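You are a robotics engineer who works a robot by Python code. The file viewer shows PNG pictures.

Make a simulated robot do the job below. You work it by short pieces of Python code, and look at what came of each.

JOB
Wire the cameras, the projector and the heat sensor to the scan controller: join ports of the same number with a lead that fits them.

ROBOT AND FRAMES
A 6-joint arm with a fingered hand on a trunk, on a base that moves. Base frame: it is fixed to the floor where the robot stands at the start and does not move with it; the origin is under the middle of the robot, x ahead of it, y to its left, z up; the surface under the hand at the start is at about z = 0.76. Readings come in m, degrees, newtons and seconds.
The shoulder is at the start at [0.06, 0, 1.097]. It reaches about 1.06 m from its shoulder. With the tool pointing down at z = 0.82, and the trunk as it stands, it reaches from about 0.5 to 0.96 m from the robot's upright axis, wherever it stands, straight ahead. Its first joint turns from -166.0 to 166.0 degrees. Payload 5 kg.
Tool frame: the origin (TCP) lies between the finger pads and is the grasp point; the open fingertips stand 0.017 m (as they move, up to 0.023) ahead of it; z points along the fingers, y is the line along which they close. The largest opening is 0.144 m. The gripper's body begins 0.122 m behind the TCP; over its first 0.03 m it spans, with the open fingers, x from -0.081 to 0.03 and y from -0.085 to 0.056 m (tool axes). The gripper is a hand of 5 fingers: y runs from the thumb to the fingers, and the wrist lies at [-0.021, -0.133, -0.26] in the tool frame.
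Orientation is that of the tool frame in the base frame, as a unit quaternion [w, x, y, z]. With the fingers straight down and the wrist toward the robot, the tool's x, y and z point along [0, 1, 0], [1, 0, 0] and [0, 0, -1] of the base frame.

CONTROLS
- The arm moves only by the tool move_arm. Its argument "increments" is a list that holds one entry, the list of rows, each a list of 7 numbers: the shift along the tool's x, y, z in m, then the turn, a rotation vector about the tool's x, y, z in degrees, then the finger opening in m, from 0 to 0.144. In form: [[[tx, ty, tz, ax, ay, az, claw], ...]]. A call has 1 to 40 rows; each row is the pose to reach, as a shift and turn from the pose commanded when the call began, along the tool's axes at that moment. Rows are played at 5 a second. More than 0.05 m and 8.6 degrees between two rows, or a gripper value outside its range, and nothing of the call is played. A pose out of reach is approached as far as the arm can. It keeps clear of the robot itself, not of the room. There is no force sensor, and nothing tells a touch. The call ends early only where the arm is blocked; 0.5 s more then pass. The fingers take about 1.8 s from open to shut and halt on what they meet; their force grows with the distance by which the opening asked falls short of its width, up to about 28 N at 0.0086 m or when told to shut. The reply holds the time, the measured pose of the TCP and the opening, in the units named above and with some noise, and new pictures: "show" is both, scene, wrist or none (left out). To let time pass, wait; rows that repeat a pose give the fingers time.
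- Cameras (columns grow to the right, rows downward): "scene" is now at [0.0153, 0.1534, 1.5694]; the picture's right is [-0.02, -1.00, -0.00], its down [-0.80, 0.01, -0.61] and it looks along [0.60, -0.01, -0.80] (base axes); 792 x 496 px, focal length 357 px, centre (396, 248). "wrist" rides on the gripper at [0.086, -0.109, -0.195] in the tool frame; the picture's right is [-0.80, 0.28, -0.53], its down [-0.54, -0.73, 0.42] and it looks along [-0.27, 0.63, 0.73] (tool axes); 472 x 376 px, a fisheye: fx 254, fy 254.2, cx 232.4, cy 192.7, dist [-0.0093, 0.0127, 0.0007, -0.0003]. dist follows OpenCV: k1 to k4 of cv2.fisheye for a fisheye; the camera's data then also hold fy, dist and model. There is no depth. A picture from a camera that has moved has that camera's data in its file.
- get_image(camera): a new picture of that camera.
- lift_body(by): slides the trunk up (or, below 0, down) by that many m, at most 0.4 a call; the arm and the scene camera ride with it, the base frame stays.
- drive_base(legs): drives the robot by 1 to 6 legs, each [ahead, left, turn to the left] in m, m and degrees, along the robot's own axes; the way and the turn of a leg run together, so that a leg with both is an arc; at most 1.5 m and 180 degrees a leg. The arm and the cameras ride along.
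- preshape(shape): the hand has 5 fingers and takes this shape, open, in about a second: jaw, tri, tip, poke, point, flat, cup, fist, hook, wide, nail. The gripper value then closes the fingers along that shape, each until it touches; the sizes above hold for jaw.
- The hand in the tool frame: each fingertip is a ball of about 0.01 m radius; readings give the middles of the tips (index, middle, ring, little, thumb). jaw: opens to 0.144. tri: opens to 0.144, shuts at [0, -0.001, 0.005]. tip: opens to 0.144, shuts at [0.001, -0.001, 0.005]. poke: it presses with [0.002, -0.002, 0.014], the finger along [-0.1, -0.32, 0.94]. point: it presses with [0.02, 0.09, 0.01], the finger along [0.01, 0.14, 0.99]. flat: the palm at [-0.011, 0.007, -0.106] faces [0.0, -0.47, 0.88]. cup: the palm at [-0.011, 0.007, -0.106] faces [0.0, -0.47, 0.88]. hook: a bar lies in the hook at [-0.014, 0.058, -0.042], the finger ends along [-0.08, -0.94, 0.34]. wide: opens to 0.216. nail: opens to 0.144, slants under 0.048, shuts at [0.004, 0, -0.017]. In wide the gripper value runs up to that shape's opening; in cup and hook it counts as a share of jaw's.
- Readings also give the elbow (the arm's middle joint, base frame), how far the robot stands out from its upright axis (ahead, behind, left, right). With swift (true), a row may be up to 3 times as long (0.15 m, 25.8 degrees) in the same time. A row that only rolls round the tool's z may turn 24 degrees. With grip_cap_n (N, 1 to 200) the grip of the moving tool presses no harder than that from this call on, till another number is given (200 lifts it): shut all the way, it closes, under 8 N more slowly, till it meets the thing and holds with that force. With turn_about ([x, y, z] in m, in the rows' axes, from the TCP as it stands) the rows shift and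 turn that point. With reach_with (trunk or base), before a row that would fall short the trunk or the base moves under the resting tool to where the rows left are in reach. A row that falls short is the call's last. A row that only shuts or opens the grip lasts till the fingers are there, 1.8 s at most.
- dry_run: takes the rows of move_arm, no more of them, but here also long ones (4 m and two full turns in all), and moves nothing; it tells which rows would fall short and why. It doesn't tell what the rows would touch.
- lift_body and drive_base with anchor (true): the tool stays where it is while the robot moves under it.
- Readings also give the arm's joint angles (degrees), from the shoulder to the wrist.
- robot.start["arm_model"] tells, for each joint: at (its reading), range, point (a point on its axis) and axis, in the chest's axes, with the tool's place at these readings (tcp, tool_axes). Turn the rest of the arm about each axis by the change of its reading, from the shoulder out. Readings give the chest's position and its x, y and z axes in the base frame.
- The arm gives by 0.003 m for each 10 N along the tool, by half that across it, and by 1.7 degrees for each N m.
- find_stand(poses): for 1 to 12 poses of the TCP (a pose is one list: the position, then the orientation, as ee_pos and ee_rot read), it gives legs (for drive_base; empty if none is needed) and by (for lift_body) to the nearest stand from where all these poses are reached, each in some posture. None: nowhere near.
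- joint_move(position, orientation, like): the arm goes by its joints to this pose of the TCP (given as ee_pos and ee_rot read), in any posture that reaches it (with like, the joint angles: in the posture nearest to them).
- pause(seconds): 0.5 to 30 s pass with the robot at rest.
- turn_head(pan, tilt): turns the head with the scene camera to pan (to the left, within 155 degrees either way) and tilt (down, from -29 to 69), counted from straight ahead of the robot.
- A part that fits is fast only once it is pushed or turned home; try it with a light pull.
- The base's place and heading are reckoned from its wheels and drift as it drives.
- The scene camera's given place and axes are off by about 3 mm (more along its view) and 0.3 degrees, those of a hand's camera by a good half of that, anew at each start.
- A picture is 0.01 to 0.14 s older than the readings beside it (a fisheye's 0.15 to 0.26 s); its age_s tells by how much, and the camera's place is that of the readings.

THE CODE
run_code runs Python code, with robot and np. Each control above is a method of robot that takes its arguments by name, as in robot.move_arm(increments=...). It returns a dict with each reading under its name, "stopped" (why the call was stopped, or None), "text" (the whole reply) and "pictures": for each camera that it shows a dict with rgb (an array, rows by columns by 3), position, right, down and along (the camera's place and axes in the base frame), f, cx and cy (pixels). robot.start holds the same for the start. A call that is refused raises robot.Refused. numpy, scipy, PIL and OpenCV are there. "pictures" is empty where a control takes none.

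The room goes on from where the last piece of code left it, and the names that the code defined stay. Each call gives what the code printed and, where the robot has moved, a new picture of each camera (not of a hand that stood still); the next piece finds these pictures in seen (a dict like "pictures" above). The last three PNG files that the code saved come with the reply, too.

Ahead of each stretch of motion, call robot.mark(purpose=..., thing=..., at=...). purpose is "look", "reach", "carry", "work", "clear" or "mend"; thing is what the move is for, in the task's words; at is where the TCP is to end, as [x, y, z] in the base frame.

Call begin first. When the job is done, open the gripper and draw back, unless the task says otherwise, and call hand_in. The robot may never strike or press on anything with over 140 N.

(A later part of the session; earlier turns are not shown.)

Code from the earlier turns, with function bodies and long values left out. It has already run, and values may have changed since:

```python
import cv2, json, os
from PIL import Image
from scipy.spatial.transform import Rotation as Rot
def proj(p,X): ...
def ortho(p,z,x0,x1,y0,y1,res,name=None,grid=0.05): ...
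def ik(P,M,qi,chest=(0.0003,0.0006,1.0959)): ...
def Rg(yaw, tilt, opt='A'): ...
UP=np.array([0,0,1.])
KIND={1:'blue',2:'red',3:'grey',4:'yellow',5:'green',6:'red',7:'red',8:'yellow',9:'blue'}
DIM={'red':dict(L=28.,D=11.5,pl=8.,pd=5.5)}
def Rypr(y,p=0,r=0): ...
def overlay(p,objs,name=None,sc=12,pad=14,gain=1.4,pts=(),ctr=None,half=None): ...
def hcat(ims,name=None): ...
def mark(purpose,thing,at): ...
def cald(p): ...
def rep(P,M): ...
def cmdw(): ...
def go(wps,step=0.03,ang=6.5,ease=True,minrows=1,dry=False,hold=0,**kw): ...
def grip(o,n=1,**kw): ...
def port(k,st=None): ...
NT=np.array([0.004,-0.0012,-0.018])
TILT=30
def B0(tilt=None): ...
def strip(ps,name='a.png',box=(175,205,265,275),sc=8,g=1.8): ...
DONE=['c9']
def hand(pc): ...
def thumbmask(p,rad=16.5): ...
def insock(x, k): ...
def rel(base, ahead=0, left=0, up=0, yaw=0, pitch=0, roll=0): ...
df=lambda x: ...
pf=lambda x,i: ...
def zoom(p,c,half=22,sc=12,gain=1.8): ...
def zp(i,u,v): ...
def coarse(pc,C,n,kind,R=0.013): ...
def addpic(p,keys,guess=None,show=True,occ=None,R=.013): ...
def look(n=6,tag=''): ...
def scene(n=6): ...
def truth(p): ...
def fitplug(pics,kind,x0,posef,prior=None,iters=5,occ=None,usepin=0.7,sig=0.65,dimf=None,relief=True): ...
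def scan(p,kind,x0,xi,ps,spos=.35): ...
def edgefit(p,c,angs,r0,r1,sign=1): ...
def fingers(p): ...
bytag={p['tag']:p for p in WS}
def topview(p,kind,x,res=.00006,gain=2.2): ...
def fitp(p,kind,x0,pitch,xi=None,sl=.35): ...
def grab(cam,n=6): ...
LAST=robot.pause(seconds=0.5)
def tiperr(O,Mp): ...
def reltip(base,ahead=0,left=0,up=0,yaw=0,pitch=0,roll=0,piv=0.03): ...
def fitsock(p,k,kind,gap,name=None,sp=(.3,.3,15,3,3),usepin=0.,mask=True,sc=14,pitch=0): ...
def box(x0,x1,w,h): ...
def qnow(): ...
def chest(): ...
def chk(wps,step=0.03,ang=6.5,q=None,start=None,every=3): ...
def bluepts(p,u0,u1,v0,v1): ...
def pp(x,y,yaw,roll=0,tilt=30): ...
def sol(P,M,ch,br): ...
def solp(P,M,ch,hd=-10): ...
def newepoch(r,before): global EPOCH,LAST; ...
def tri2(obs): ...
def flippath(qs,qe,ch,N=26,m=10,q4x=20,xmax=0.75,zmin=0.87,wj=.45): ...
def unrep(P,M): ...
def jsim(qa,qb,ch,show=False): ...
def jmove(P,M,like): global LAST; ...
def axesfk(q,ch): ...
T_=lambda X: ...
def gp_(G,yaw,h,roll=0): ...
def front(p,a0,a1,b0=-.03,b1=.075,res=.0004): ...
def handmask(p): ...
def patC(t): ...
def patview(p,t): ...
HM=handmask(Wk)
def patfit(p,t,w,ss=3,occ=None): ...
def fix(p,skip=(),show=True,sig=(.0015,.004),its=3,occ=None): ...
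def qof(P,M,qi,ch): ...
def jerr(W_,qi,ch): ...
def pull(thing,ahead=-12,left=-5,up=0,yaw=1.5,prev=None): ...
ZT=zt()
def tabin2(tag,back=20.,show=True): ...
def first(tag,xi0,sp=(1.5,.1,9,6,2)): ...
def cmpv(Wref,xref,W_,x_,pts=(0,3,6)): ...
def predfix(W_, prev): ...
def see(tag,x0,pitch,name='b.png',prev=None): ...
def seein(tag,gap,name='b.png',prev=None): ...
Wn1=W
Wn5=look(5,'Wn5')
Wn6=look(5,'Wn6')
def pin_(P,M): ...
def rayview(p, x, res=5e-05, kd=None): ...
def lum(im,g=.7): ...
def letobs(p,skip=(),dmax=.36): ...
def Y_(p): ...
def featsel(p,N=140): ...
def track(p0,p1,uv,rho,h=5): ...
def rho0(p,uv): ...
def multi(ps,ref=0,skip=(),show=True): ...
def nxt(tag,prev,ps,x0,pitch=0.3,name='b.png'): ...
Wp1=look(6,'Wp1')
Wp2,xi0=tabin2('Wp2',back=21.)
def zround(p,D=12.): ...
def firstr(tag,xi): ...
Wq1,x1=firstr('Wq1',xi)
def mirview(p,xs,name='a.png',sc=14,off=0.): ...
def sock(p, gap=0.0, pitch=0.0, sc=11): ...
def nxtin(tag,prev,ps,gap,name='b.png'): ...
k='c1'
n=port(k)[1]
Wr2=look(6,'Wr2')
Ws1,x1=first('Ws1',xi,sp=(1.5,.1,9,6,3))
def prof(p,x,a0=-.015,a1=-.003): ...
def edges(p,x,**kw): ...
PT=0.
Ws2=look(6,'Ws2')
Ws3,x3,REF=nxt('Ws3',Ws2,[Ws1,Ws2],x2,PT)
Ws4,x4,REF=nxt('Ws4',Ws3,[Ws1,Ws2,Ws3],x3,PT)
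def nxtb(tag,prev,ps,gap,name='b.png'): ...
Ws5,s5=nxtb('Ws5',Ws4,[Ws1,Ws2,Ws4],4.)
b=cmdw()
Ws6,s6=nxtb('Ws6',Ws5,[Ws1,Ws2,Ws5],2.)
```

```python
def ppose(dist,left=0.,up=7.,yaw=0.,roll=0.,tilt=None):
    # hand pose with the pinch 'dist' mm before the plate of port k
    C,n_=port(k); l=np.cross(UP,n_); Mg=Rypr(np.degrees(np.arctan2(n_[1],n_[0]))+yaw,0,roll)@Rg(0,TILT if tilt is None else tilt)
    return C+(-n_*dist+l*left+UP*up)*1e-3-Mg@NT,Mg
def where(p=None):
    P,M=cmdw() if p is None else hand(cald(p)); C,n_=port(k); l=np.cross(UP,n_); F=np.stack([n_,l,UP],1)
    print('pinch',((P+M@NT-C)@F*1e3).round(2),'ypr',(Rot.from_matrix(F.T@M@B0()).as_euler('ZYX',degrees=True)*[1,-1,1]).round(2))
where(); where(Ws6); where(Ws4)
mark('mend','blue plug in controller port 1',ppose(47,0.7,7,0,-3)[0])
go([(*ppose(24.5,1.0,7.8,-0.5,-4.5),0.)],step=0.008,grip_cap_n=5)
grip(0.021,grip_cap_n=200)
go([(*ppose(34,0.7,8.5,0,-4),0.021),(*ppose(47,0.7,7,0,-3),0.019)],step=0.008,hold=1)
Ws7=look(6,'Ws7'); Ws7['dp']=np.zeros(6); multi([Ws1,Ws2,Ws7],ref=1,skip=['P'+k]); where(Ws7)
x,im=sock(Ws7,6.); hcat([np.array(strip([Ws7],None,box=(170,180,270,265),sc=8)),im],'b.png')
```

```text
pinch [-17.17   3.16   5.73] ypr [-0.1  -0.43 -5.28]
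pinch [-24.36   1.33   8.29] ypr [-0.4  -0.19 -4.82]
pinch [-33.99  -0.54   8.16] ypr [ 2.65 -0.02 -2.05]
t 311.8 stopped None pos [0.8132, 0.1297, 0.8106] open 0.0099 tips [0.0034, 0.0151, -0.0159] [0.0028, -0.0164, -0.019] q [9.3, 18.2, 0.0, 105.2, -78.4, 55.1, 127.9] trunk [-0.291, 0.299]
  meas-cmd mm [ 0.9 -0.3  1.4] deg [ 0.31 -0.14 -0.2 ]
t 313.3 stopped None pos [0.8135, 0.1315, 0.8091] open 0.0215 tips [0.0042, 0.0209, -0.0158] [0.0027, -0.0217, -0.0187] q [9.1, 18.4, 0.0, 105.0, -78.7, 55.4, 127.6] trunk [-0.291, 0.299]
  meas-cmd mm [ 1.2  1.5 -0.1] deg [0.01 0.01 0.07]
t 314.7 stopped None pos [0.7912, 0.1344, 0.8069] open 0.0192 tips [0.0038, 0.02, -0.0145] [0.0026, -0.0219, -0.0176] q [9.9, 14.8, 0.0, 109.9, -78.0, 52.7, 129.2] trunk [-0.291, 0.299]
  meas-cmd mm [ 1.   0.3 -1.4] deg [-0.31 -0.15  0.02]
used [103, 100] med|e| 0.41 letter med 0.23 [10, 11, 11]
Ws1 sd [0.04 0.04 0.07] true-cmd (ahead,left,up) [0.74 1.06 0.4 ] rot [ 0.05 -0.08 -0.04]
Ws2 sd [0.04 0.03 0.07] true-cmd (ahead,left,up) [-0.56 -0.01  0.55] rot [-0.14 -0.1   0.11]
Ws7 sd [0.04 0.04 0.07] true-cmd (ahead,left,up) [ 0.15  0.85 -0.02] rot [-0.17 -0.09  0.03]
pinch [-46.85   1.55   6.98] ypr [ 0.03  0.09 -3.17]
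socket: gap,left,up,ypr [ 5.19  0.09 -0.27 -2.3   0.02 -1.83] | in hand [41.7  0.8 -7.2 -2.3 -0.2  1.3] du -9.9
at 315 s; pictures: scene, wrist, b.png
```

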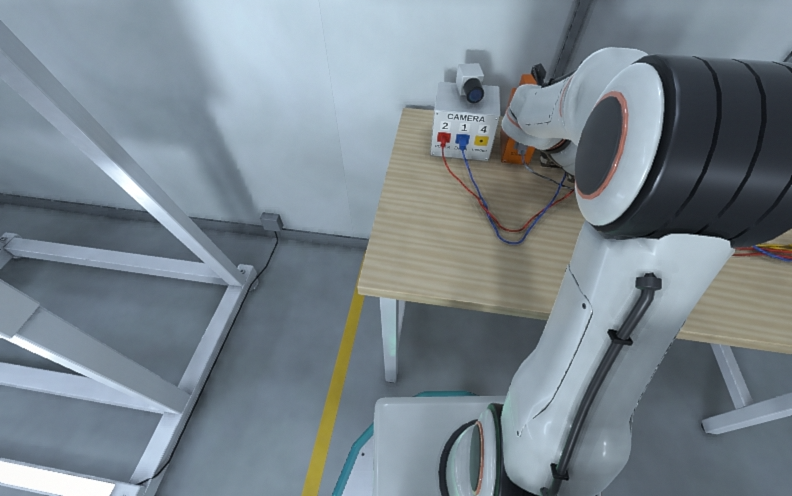

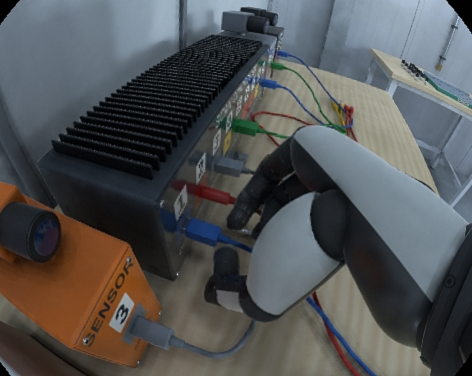

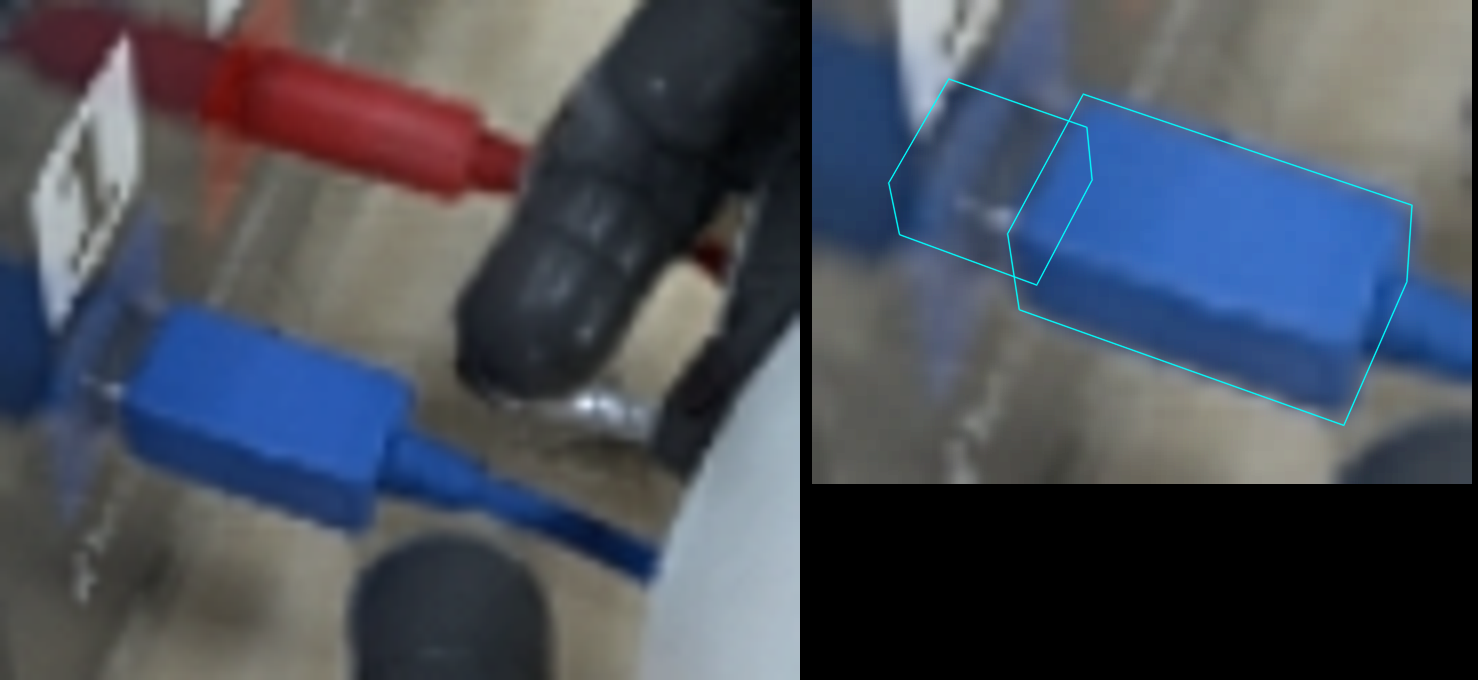

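```python
grip(0.0,grip_cap_n=12)
Ws8=look(4,'Ws8')
mark('work','blue plug into controller port 1',ppose(38,0.7,7,0,-3)[0])
go([(*ppose(43,0.0,7,0,-3),0.),(*ppose(34.5,1.0,7,-0.6,-3),0.)],step=0.003,hold=1,grip_cap_n=14)
Ws9=look(6,'Ws9'); Ws9['dp']=np.zeros(6); multi([Ws1,Ws2,Ws9],ref=1,skip=['P'+k],show=False); truth(Ws9); where(Ws9)
x,im=sock(Ws9,1.); hcat([np.array(strip([Ws8,Ws9],None,box=(175,180,265,265),sc=6)),im],'b.png')
```

```text
t 316.2 stopped None pos [0.791, 0.134, 0.8075] open 0.0012 tips [0.0055, 0.0102, -0.0148] [0.0025, -0.0145, -0.0173] q [9.9, 14.8, 0.0, 109.8, -78.0, 52.9, 129.1] trunk [-0.291, 0.299]
  meas-cmd mm [ 0.8 -0.1 -0.8] deg [-0.17 -0.16 -0.07]
t 318.0 stopped None pos [0.7984, 0.132, 0.8078] open 0.0017 tips [0.005, 0.0112, -0.0149] [0.0004, -0.0134, -0.0188] q [9.8, 16.3, 0.0, 107.8, -77.6, 53.8, 128.4] trunk [-0.291, 0.299]
  meas-cmd mm [-4.2 -0.2 -0.5] deg [-0.19  0.04 -0.2 ]
true-cmd (ahead,left,up) [-5.59 -1.83 -0.14] rot [-0.14  0.05 -0.19]
pinch [-40.09  -0.83   6.86] ypr [-0.79 -0.05 -3.14]
socket: gap,left,up,ypr [ 1.06  0.14 -0.16 -1.36  0.01 -0.48] | in hand [39.   2.3 -6.9 -0.6  0.   2.7] du -0.6
at 318 s; pictures: scene, wrist, b.png
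```

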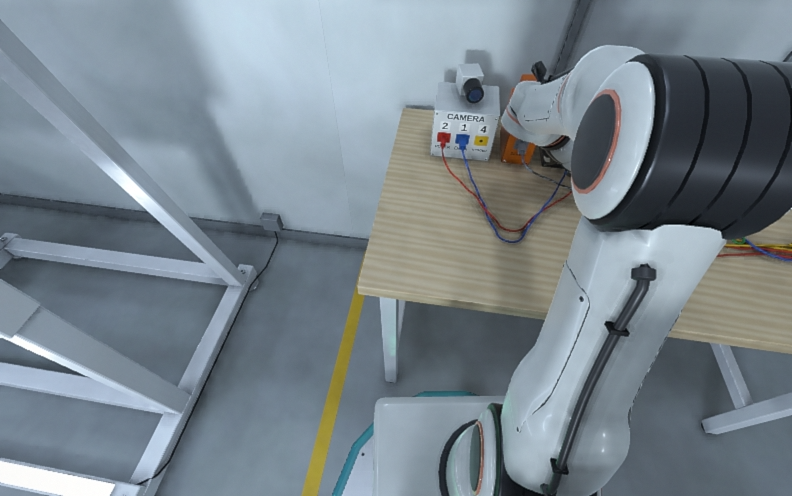

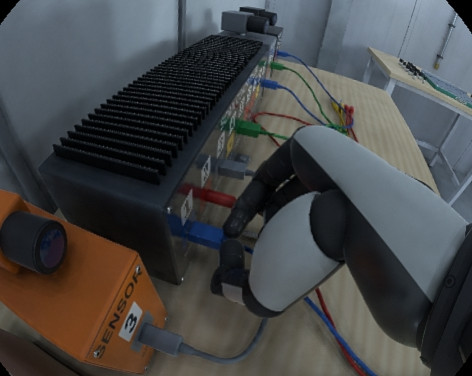

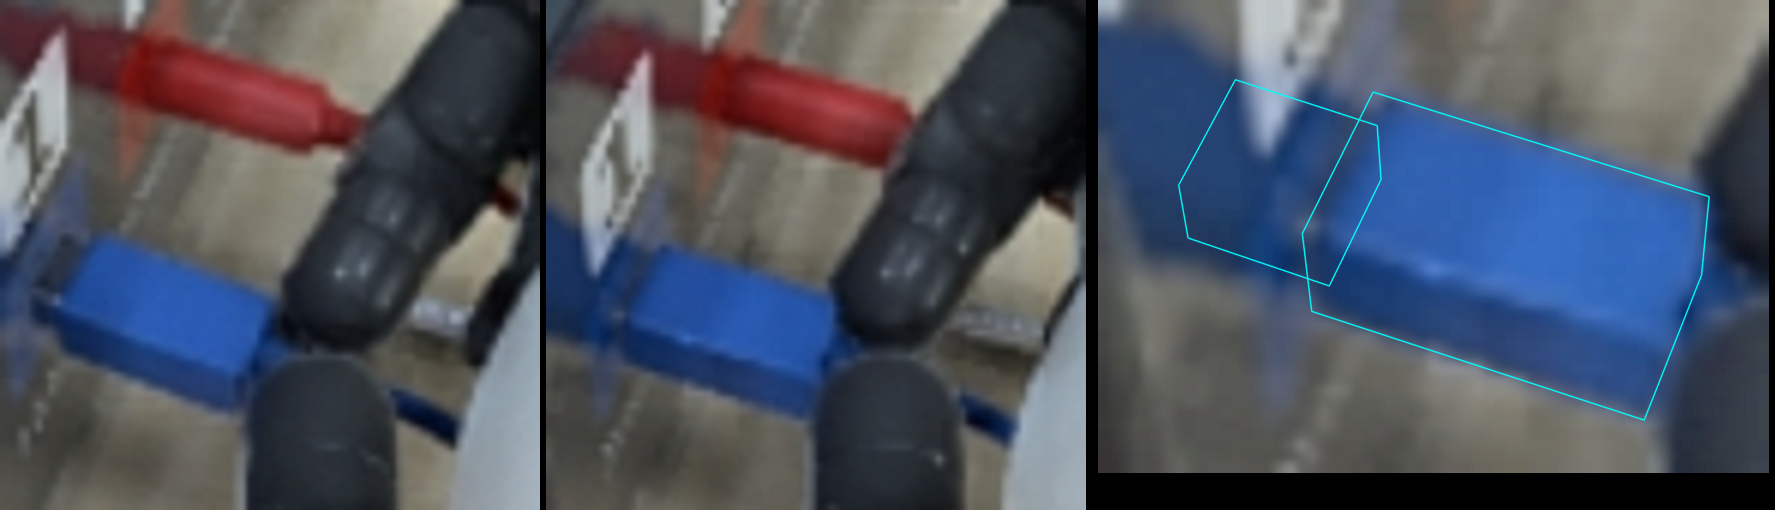

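```python
k='d1'
for p in (Wn1,Wn5,Wn6): sock(p,0.5)
k='c1'
go([(*ppose(31.0,2.6,7,-1.0,-3),0.)],step=0.002,hold=1,grip_cap_n=16)
Ws10=look(6,'Ws10'); Ws10['dp']=np.zeros(6); multi([Ws1,Ws2,Ws10],ref=1,skip=['P'+k],show=False); truth(Ws10); where(Ws10)
x,im=sock(Ws10,1.); hcat([np.array(strip([Ws9,Ws10],None,box=(175,180,265,265),sc=6)),im],'b.png')
```

```text
socket: gap,left,up,ypr [ 2.21 -0.46  0.03  3.74  2.04 -2.29] | in hand [104.2  35.5  23.9  -8.7   2.2  -2.5] du -9.3
socket: gap,left,up,ypr [ 2.24  0.24 -0.04  3.67  0.14 -1.76] | in hand [123.3  59.8  35.8  -6.7   0.3  -1.9] du -11.0
socket: gap,left,up,ypr [ 2.46  0.38  2.32  3.43  1.26 -0.37] | in hand [48.  88.6 35.5 11.7  1.5 -0.2] du -9.9
t 318.9 stopped None pos [0.7987, 0.1319, 0.8079] open 0.001 tips [0.0047, 0.011, -0.0137] [0.0004, -0.0134, -0.0188] q [9.7, 16.6, 0.0, 107.3, -77.4, 54.5, 128.4] trunk [-0.291, 0.299]
  meas-cmd mm [-7.6 -1.2 -0.4] deg [-0.13 -0.01 -0.5 ]
true-cmd (ahead,left,up) [-7.66 -3.08 -0.44] rot [-0.05  0.05 -0.4 ]
pinch [-38.66  -0.48   6.56] ypr [-1.4  -0.05 -3.05]
socket: gap,left,up,ypr [-0.39  0.23 -0.2  -1.51 -0.01 -0.19] | in hand [39.   2.1 -6.7 -0.1  0.   2.9] du -0.6
at 319 s; pictures: scene, wrist, b.png
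```

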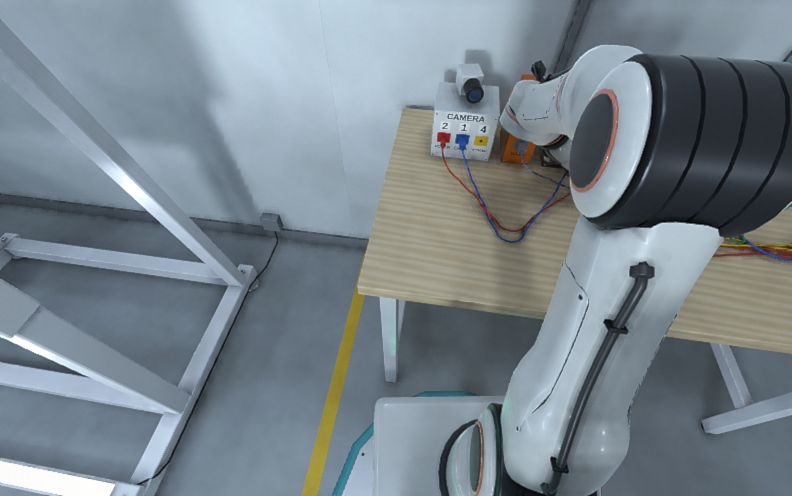

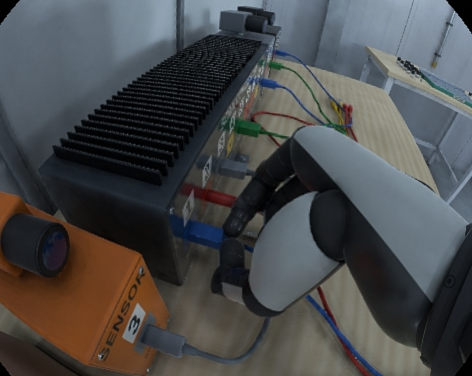

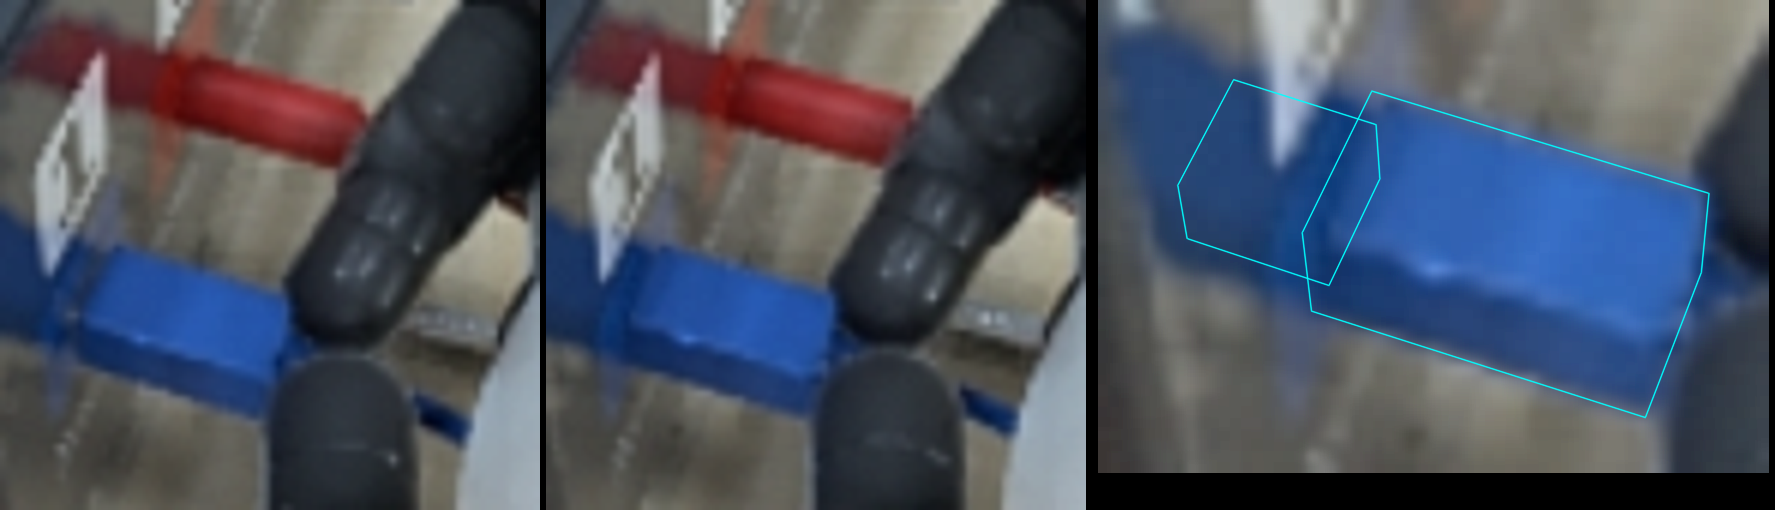

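```python
def seated(p,kk,gap=0.5,sc=11,mask=True):
    kd=KIND[int(kk[1])]; w=cald(p); C,n_=port(kk); U,V=np.meshgrid(np.arange(472),np.arange(376)); l=np.cross(UP,n_)
    a,b=proj(w,np.array([C+l*.01-n_*.004+UP*.005,C-l*.01-n_*.004+UP*.005])); t=(b-a)/np.linalg.norm(b-a); nn=np.array([t[1],-t[0]]); nn*=np.sign((proj(w,C+n_*.02)-a)@nn)
    occ=(((U-a[0])*nn[0]+(V-a[1])*nn[1])>-1)|(HM if mask else thumbmask(p))
    x,sd,rms=fitplug([w],kd,[gap,0,0,0,0,0],lambda x,i:insock(x,kk),prior=lambda x:x[1:]/np.array((.3,.3,15,1,1))*2.5,iters=9,occ=[occ],usepin=0.)
    print(p['tag'],kk,'gap,left,up,ypr',x.round(2),'sd gap %.2f'%sd[0]); return overlay(w,[(kd,*insock(x,kk))],None,sc=sc,pad=8,gain=1.9)
def rawcrop(p,kk,sc=11,half=(34,20),g=1.7):
    w=cald(p); C,n_=port(kk); u,v=proj(w,C-n_*.012).astype(int); b=(max(u-half[0],0),max(v-half[1],0),u+half[0],v+half[1])
    im=np.array(Image.fromarray(np.clip(p['rgb']*g,0,255).astype(np.uint8)).crop(b).resize(((b[2]-b[0])*sc,(b[3]-b[1])*sc),Image.BICUBIC)); cv2.putText(im,p['tag']+' '+kk,(5,20),0,.7,(255,255,0),2); return im
def grid(ims,nc,name):
    H=max(i.shape[0] for i in ims); W_=max(i.shape[1] for i in ims); ims=[np.pad(i,((0,H+4-i.shape[0]),(0,W_+4-i.shape[1]),(0,0))) for i in ims]
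    while len(ims)%nc: ims.append(ims[0]*0)
    Image.fromarray(np.vstack([np.hstack(ims[i:i+nc]) for i in range(0,len(ims),nc)])).save(name)
grid([rawcrop(bytag[t],'d1',8) for t in ('d1_in2','d1_home','d1_pull','r1_pre','r1_down','Wn1','Wn6','Wo1','Wo5')],3,'a.png')
grid([rawcrop(p,kk,8) for p,kk in ((Wp2,'d3'),(Ws7,'d3'),(Ws10,'d3'),(Wq1,'c3'),(Ws7,'c3'),(Ws7,'c2'),(Wq1,'c5'),(Ws7,'c5'),(Ws7,'c9'))],3,'b.png')
for p,kk in ((Wp2,'d3'),(Wp1,'d3'),(Ws7,'d3'),(Wq1,'c3'),(Ws7,'c3'),(Ws7,'c2'),(Ws1,'c2'),(Wq1,'c5'),(Ws7,'c5'),(bytag['r1_pre'],'d1'),(Wn6,'d1')): seated(p,kk)
```

```text
Wp2 d3 gap,left,up,ypr [ 1.11 -0.1   0.45  1.32 -0.77 -0.06] sd gap 0.07
Wp1 d3 gap,left,up,ypr [ 1.    0.01  0.09  1.95 -0.28 -0.63] sd gap 0.10
Ws7 d3 gap,left,up,ypr [ 1.54  0.59  0.06  0.49 -0.7   2.85] sd gap 0.09
Wq1 c3 gap,left,up,ypr [ 1.45  0.02  0.03  2.54 -0.16  0.34] sd gap 0.30
Ws7 c3 gap,left,up,ypr [ 2.34 -0.01  0.06  2.75 -0.11  0.08] sd gap 0.24
Ws7 c2 gap,left,up,ypr [-0.54  0.05  0.02 -2.11 -0.2  -0.07] sd gap 0.23
Ws1 c2 gap,left,up,ypr [-0.57  0.1  -0.02 -3.15 -0.21 -0.05] sd gap 0.20
Wq1 c5 gap,left,up,ypr [ 0.76  0.13 -0.33  0.02 -0.04  0.32] sd gap 1.59
Ws7 c5 gap,left,up,ypr [-0.33  0.13 -0.31  0.21  0.28  0.2 ] sd gap 0.11
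r1_pre d1 gap,left,up,ypr [ 0.29  0.02 -0.13 -2.07  1.35 -2.01] sd gap 0.20
Wn6 d1 gap,left,up,ypr [ 2.5   0.42  2.7   3.56  2.55 -0.4 ] sd gap 0.06
at 319 s; pictures: a.png, b.png
```

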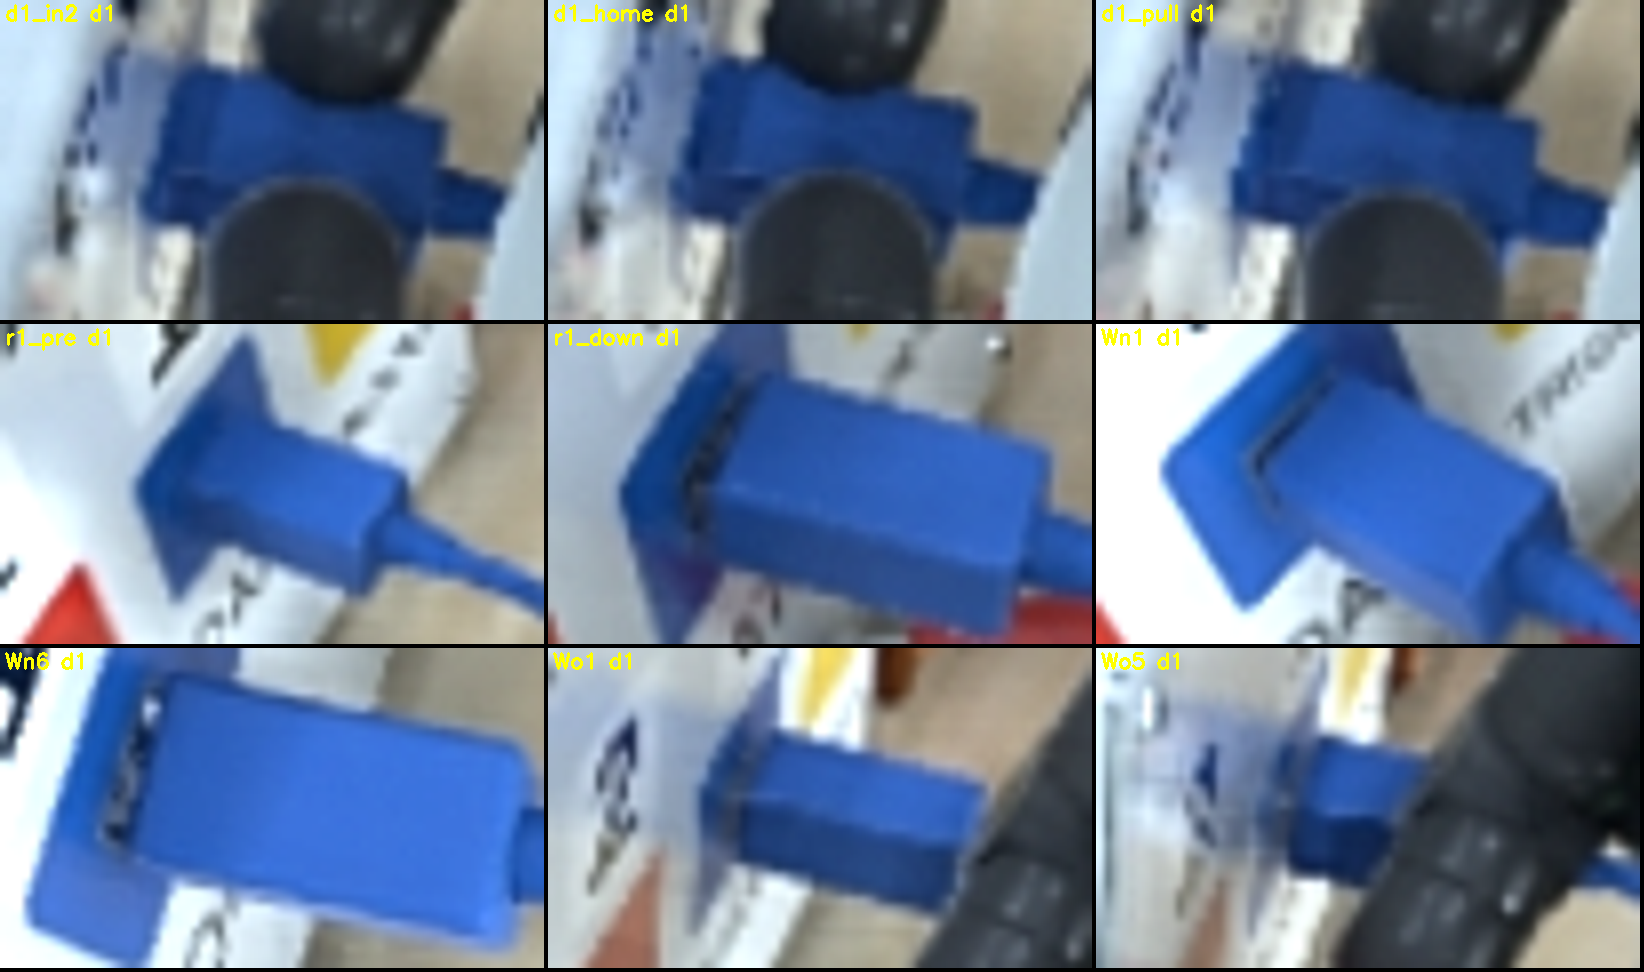

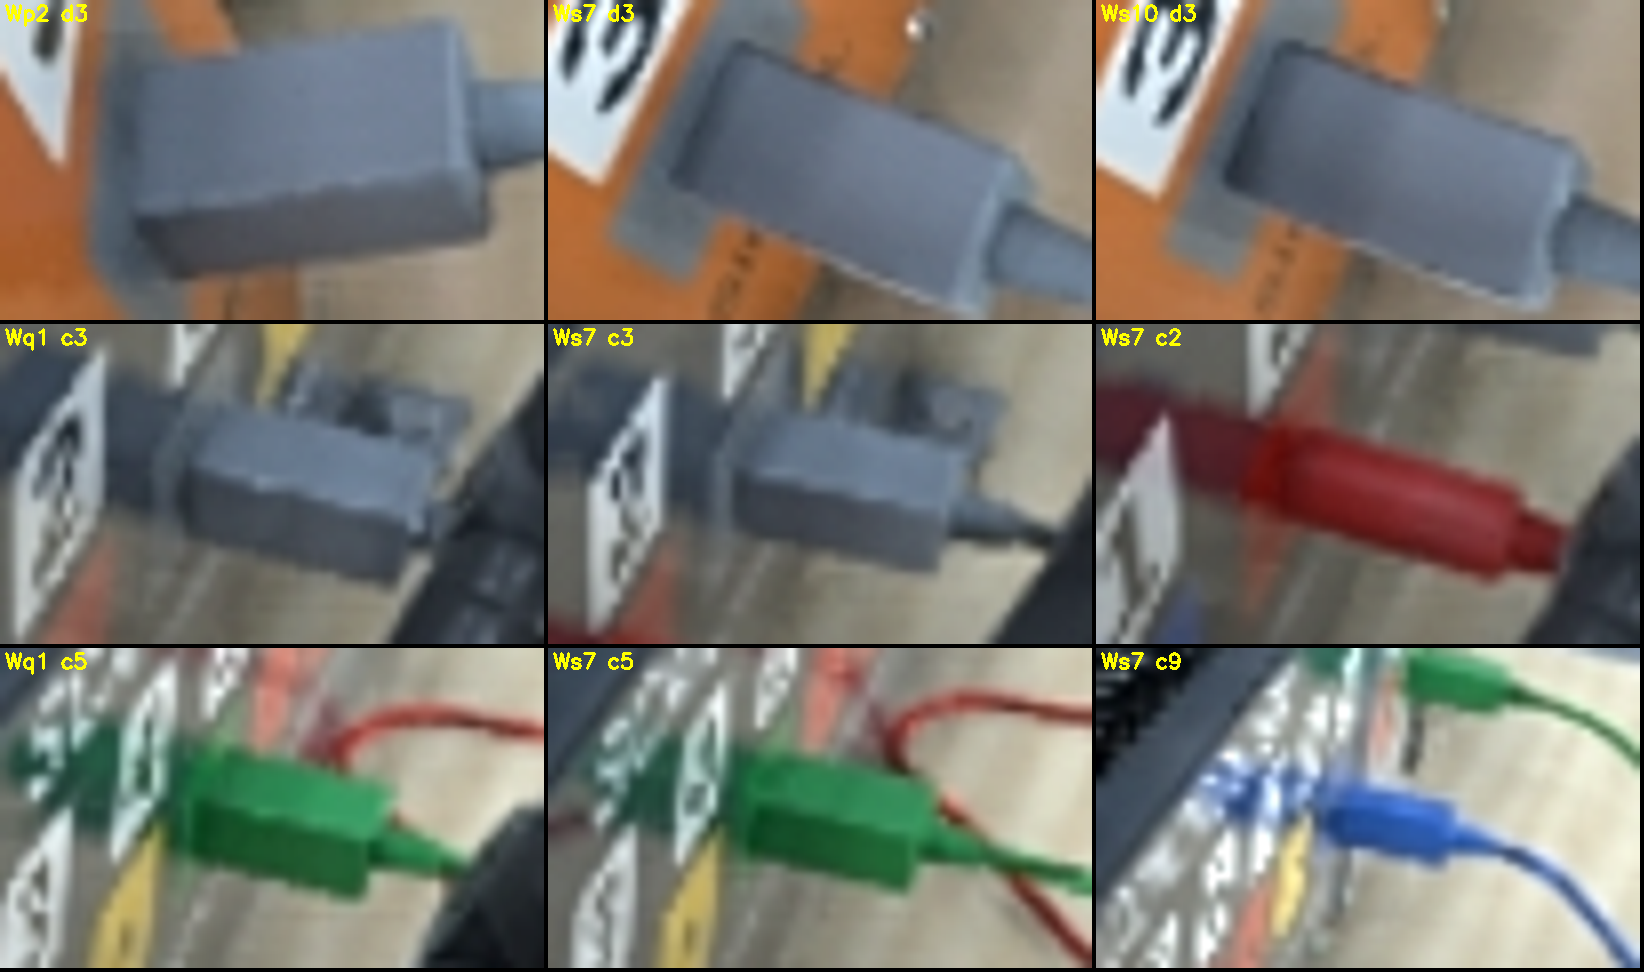

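```python
P,M=ppose(43.5,0.3,7,0,-3); mark('work','blue plug in controller port 1',P)
go([(P,M,0.0)],step=0.006,grip_cap_n=3)
Ws11=look(6,'Ws11'); Ws11['dp']=np.zeros(6); multi([Ws1,Ws2,Ws11],ref=1,skip=['P'+k],show=False); truth(Ws11); where(Ws11)
x,im=sock(Ws11,0.); hcat([np.array(strip([Ws10,Ws11],None,box=(175,180,265,265),sc=6)),im],'b.png')
def sideview(p,kk,res=.00005,up=None):
    # picture laid on the plug's top face, with the plate's plane and 29.4 mm marked
    w=cald(p); C,n_=port(kk); l=np.cross(UP,n_); d=DIM[KIND[int(kk[1])]]; h=(d['H']/2e3 if 'H' in d else 0) if up is None else up
    A,B=np.meshgrid(np.arange(.006,-.036,-res),np.arange(-.011,.011,res)); X=C+UP*h+A[...,None]*n_+B[...,None]*l
    uv=proj(w,X).astype(np.float32); im=cv2.remap(w['rgb'].astype(np.float32),uv[...,0],uv[...,1],cv2.INTER_CUBIC); lo,hi=np.percentile(im,[1,99]); im=np.clip((im-lo)/(hi-lo)*255,0,255).astype(np.uint8).copy()
    for xx in (0,-30):
        c=int((.006-xx*1e-3)/res)
        for r0 in range(0,im.shape[0],24): cv2.line(im,(c,r0),(c,r0+5),(255,255,0),1)
    cv2.putText(im,p['tag']+' '+kk,(5,20),0,.7,(255,255,0),2); return im
grid([sideview(p,kk) for p,kk in ((Wp2,'d3'),(Ws7,'d3'),(Wq1,'c3'),(Ws7,'c3'),(Ws11,'c1'),(Wn6,'d1'))],2,'a.png')
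```

```text
t 320.4 stopped None pos [0.7961, 0.1316, 0.8094] open 0.0006 tips [0.0047, 0.011, -0.0137] [0.0031, -0.0141, -0.0179] q [10.0, 15.4, 0.0, 108.8, -77.6, 53.1, 128.6] trunk [-0.291, 0.299]
  meas-cmd mm [ 2.5 -1.5  1.1] deg [-0.07 -0.07 -0.4 ]
true-cmd (ahead,left,up) [ 1.64 -0.63  0.42] rot [-0.12 -0.05 -0.38]
pinch [-41.86  -0.33   7.42] ypr [-0.38  0.05 -3.12]
socket: gap,left,up,ypr [-0.08  0.18 -0.23 -2.07  0.02 -0.38] | in hand [42.   2.4 -7.5 -1.7 -0.1  2.7] du -2.2
at 320 s; pictures: scene, wrist, b.png, a.png
```

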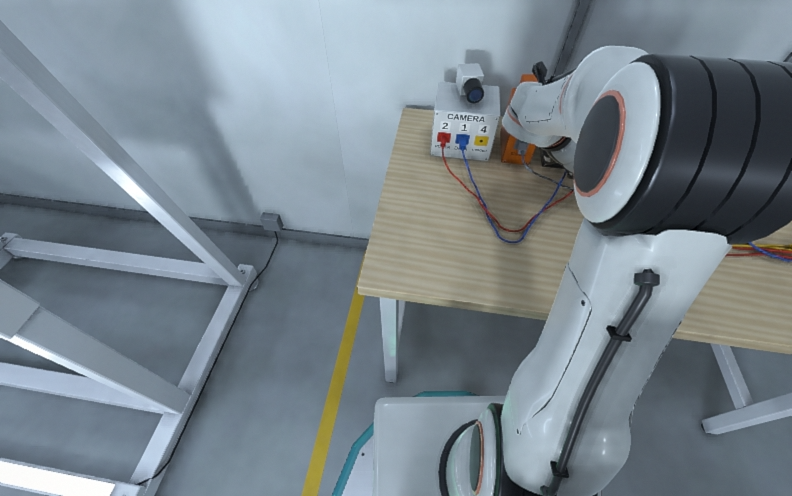

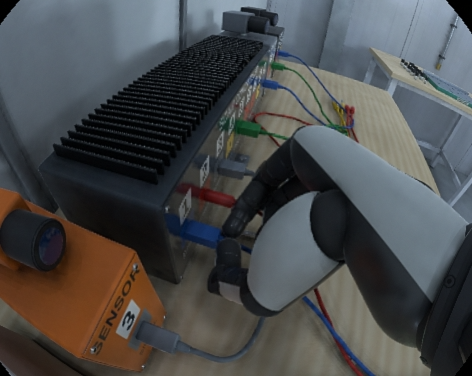

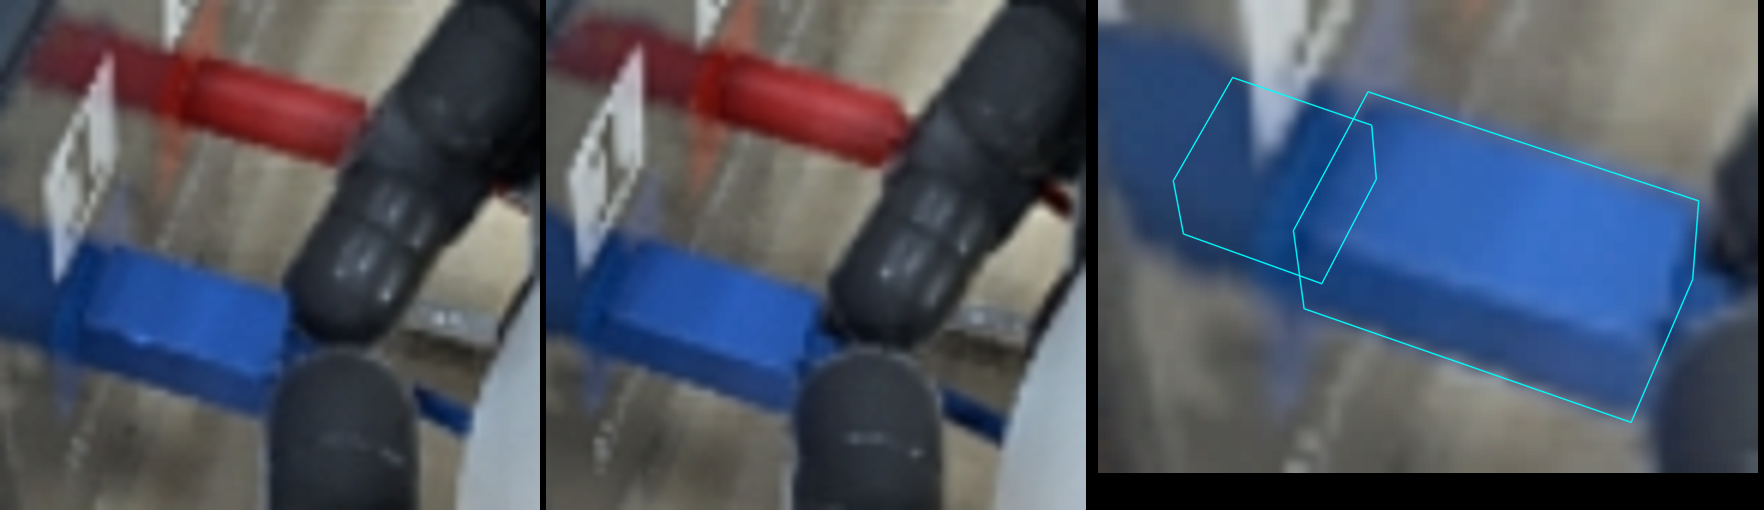

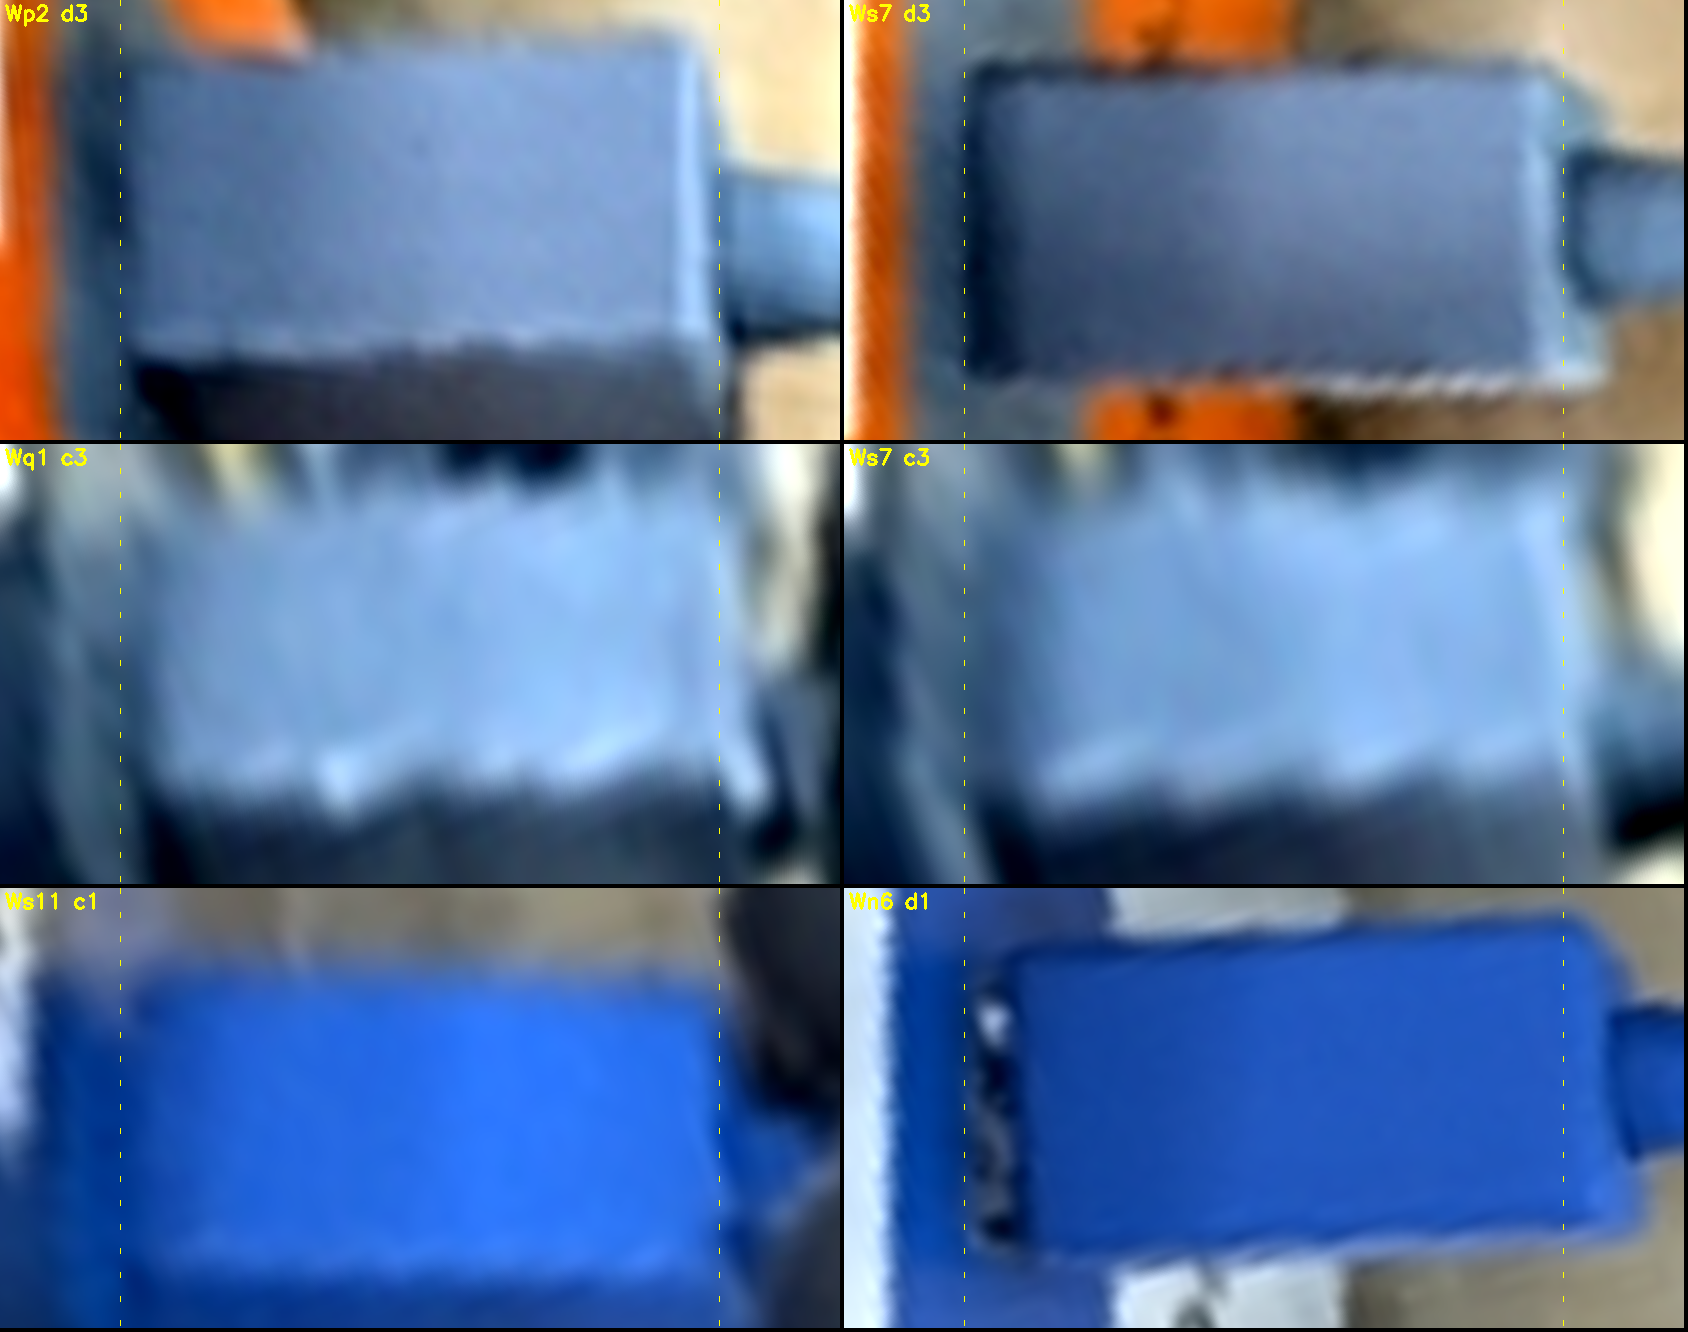

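```python
DONE.append('c1')
a=ortho(cald(Wr2),ZT+.002,0.36,0.70,-0.05,0.22,.0004); b=ortho(cald(Wp1),ZT+.004,0.50,0.84,-0.10,0.22,.0004)
hcat([a,b],'a.png')
```

```text
at 320 s; pictures: a.png
```

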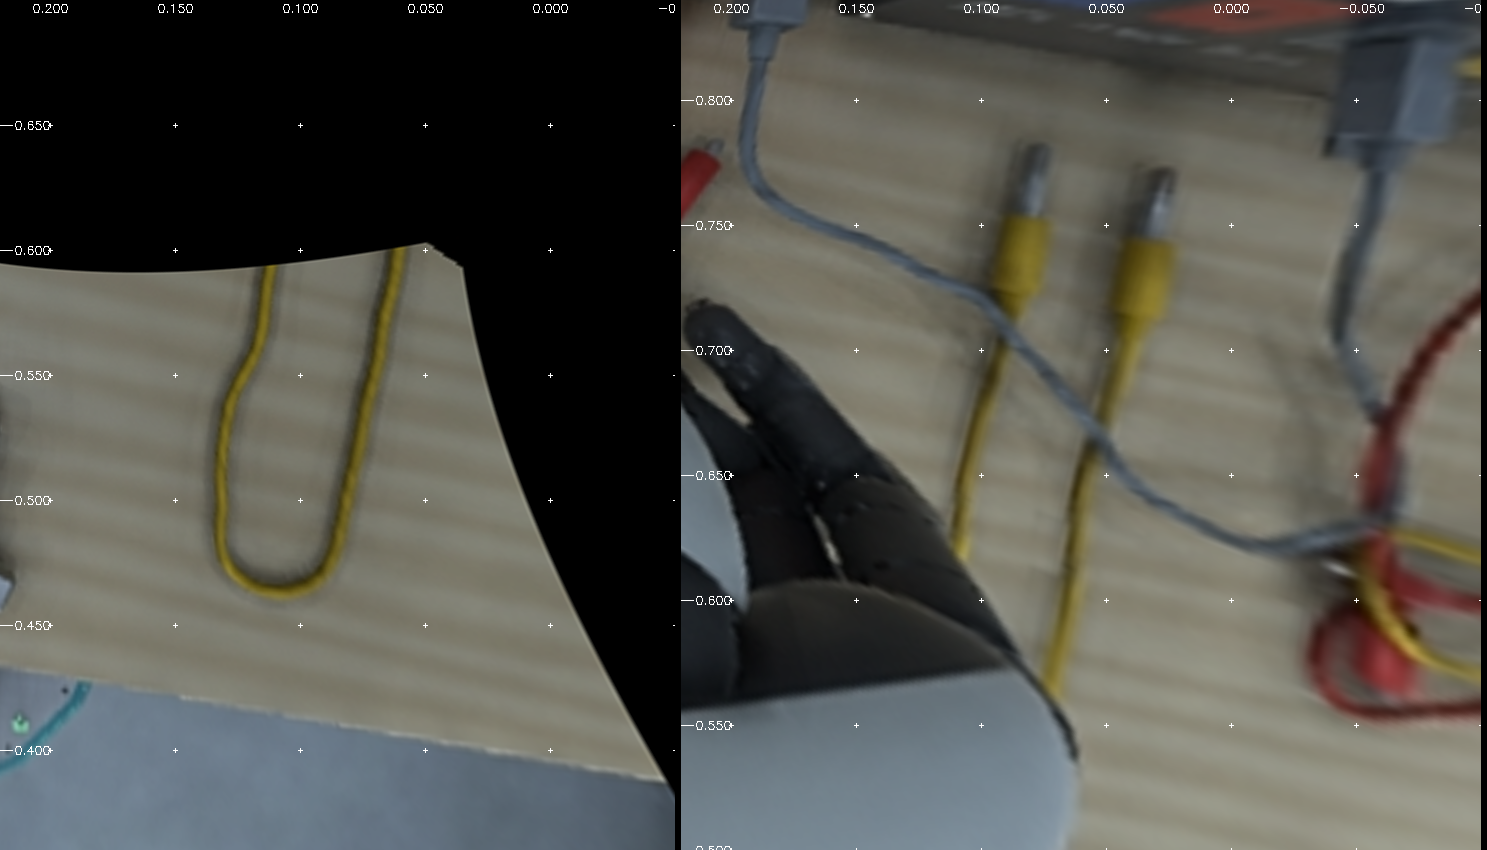

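```python
P,M=cmdw(); Q=P+UP*.028-n*.012
wB=gp_([0.70,0.12],-22,0.10,roll=0); wC=gp_([0.53,0.105],-48,0.075,roll=4); wD=gp_([0.461,0.103],-54,0.030,roll=6); wE=gp_([0.469,0.092],-54,0.010,roll=6); wF=gp_([0.346,0.113],-54,0.0135,roll=6)
wps=[(Q,M,0.018,0.014),(*wB,0.018),(*wC,0.018),(*wD,0.018)]
q=chk(wps+[(*wE,0.018),(*wF,0)],step=0.03,every=2)
```

```text
0 [0.79  0.127 0.816] [ 10.  15.   0. 109. -77.  53. 127.] 
2 [0.777 0.128 0.837] [ 10.  12.   0. 110. -75.  55. 124.] 
4 [0.722 0.119 0.842] [ 11.   6.   0. 114. -73.  61. 126.] 
6 [0.665 0.112 0.841] [ 12.   1.   0. 120. -73.  66. 130.] 
8 [0.608 0.106 0.834] [ 13.  -3.   0. 126. -72.  70. 134.] 
10 [0.554 0.102 0.822] [ 14.  -7.   0. 131. -71.  74. 138.] 
12 [0.497 0.1   0.803] [ 17. -12.   0. 138. -70.  73. 142.] 
14 [0.467 0.096 0.765] [ 19. -11.   0. 143. -70.  68. 150.] 
16 [0.461 0.089 0.752] [ 21. -10.   0. 144. -71.  65. 152.] 
17 [0.439 0.091 0.753] [ 22. -13.   0. 147. -70.  65. 150.] ERR 0.0030
18 [0.403 0.097 0.754] [ 24. -16.   0. 147. -68.  68. 144.] ERR 0.0265
19 [0.367 0.105 0.755] [ 27. -19.   0. 147. -66.  71. 137.] ERR 0.0499
20 [0.35  0.109 0.756] [ 29. -20.   0. 147. -65.  73. 133.] ERR 0.0606
rows 21 max joint step 7.1
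at 320 s; pictures: none, as the robot has not moved
```

```python
def ikw(P,M,q0):
    Pr,Mr=rep(P,M); ch=np.array(LAST['chest position']); Rh=np.array(LAST['chest axes']).T; Rz=Rot.from_rotvec([0,0,-np.arctan2(Rh[1,0],Rh[0,0])]).as_matrix()
    q_,e=ik(Rz@(Pr-ch),Rz@Mr,np.array(q0,float),(0,0,0)); return q_.round(0),round(float(e),4)
for yw in (-70,-80,-90,-100):
    for G in ([0.463,0.105],[0.34,0.12],[0.34,0.10]):
        print(yw,G,ikw(*gp_(G,yw,0.012,roll=5),[25,0,0,135,-55,95,160]))
```

```text
-70 [0.463, 0.105] (array([ 17.,  -1.,   0., 136., -67.,  80., 157.]), 0.0)
-70 [0.34, 0.12] (array([ 23., -15.,   0., 147., -67.,  82., 149.]), 0.0341)
-70 [0.34, 0.1] (array([ 27., -15.,   0., 147., -68.,  78., 149.]), 0.0282)
-80 [0.463, 0.105] (array([ 17.,   4.,   0., 130., -64.,  86., 160.]), 0.0)
-80 [0.34, 0.12] (array([ 23., -13.,   0., 147., -65.,  85., 157.]), 0.0125)
-80 [0.34, 0.1] (array([ 27., -13.,   0., 147., -66.,  81., 156.]), 0.0067)
-90 [0.463, 0.105] (array([ 19.,   8.,   0., 125., -62.,  92., 162.]), 0.0)
-90 [0.34, 0.12] (array([ 24., -10.,   0., 145., -63.,  87., 162.]), 0.0)
-90 [0.34, 0.1] (array([ 27.,  -9.,   0., 144., -64.,  85., 161.]), 0.0)
-100 [0.463, 0.105] (array([ 20.,  12.,   0., 120., -60.,  98., 164.]), 0.0)
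-100 [0.34, 0.12] (array([ 26.,  -5.,   0., 140., -60.,  92., 165.]), 0.0)
-100 [0.34, 0.1] (array([ 29.,  -4.,   0., 139., -61.,  90., 164.]), 0.0)
at 320 s; pictures: none, as the robot has not moved
```

```python
wB=gp_([0.71,0.125],-24,0.10,roll=0); wC=gp_([0.53,0.125],-72,0.075,roll=4); wD=gp_([0.465,0.116],-92,0.030,roll=5)
wps=[(Q,M,0.018,0.014),(*wB,0.018),(*wC,0.018),(*wD,0.018)]
mark('clear','blue plug in controller port 1',Q); go([(P,M,0.018)],grip_cap_n=200)
mark('reach','yellow lead (4)',gp_([0.4625,0.106],-92,0.010,roll=5)[0])
go(wps,step=0.03)
Wt1=look(6,'Wt1'); Wt1['dp']=np.zeros(6); dT=truth(Wt1); ortho(cald(Wt1),ZT+.002,0.40,0.58,0.03,0.19,.0002,'a.png',grid=.02);
```

```text
t 321.4 stopped None pos [0.7949, 0.1319, 0.8079] open 0.0165 tips [0.0043, 0.0189, -0.0147] [0.0032, -0.0205, -0.0167] q [9.9, 15.3, 0.0, 108.9, -77.6, 53.1, 128.6] trunk [-0.291, 0.299]
  meas-cmd mm [ 1.3 -1.2 -0.4] deg [-0.1  -0.06 -0.29]
t 325.2 stopped None pos [0.4668, 0.1162, 0.7727] open 0.0166 tips [0.0043, 0.0189, -0.0147] [0.0032, -0.0205, -0.0167] q [17.5, 6.1, 0.0, 123.6, -61.7, 96.8, 160.5] trunk [-0.291, 0.299]
  meas-cmd mm [-1.6 -1.5  0.5] deg [ 0.05 -0.27 -0.07]
true-cmd (ahead,left,up) [-1.  -1.8  1.1] rot [ 0.16 -0.26 -0.12]
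at 325 s; pictures: scene, wrist, a.png
```

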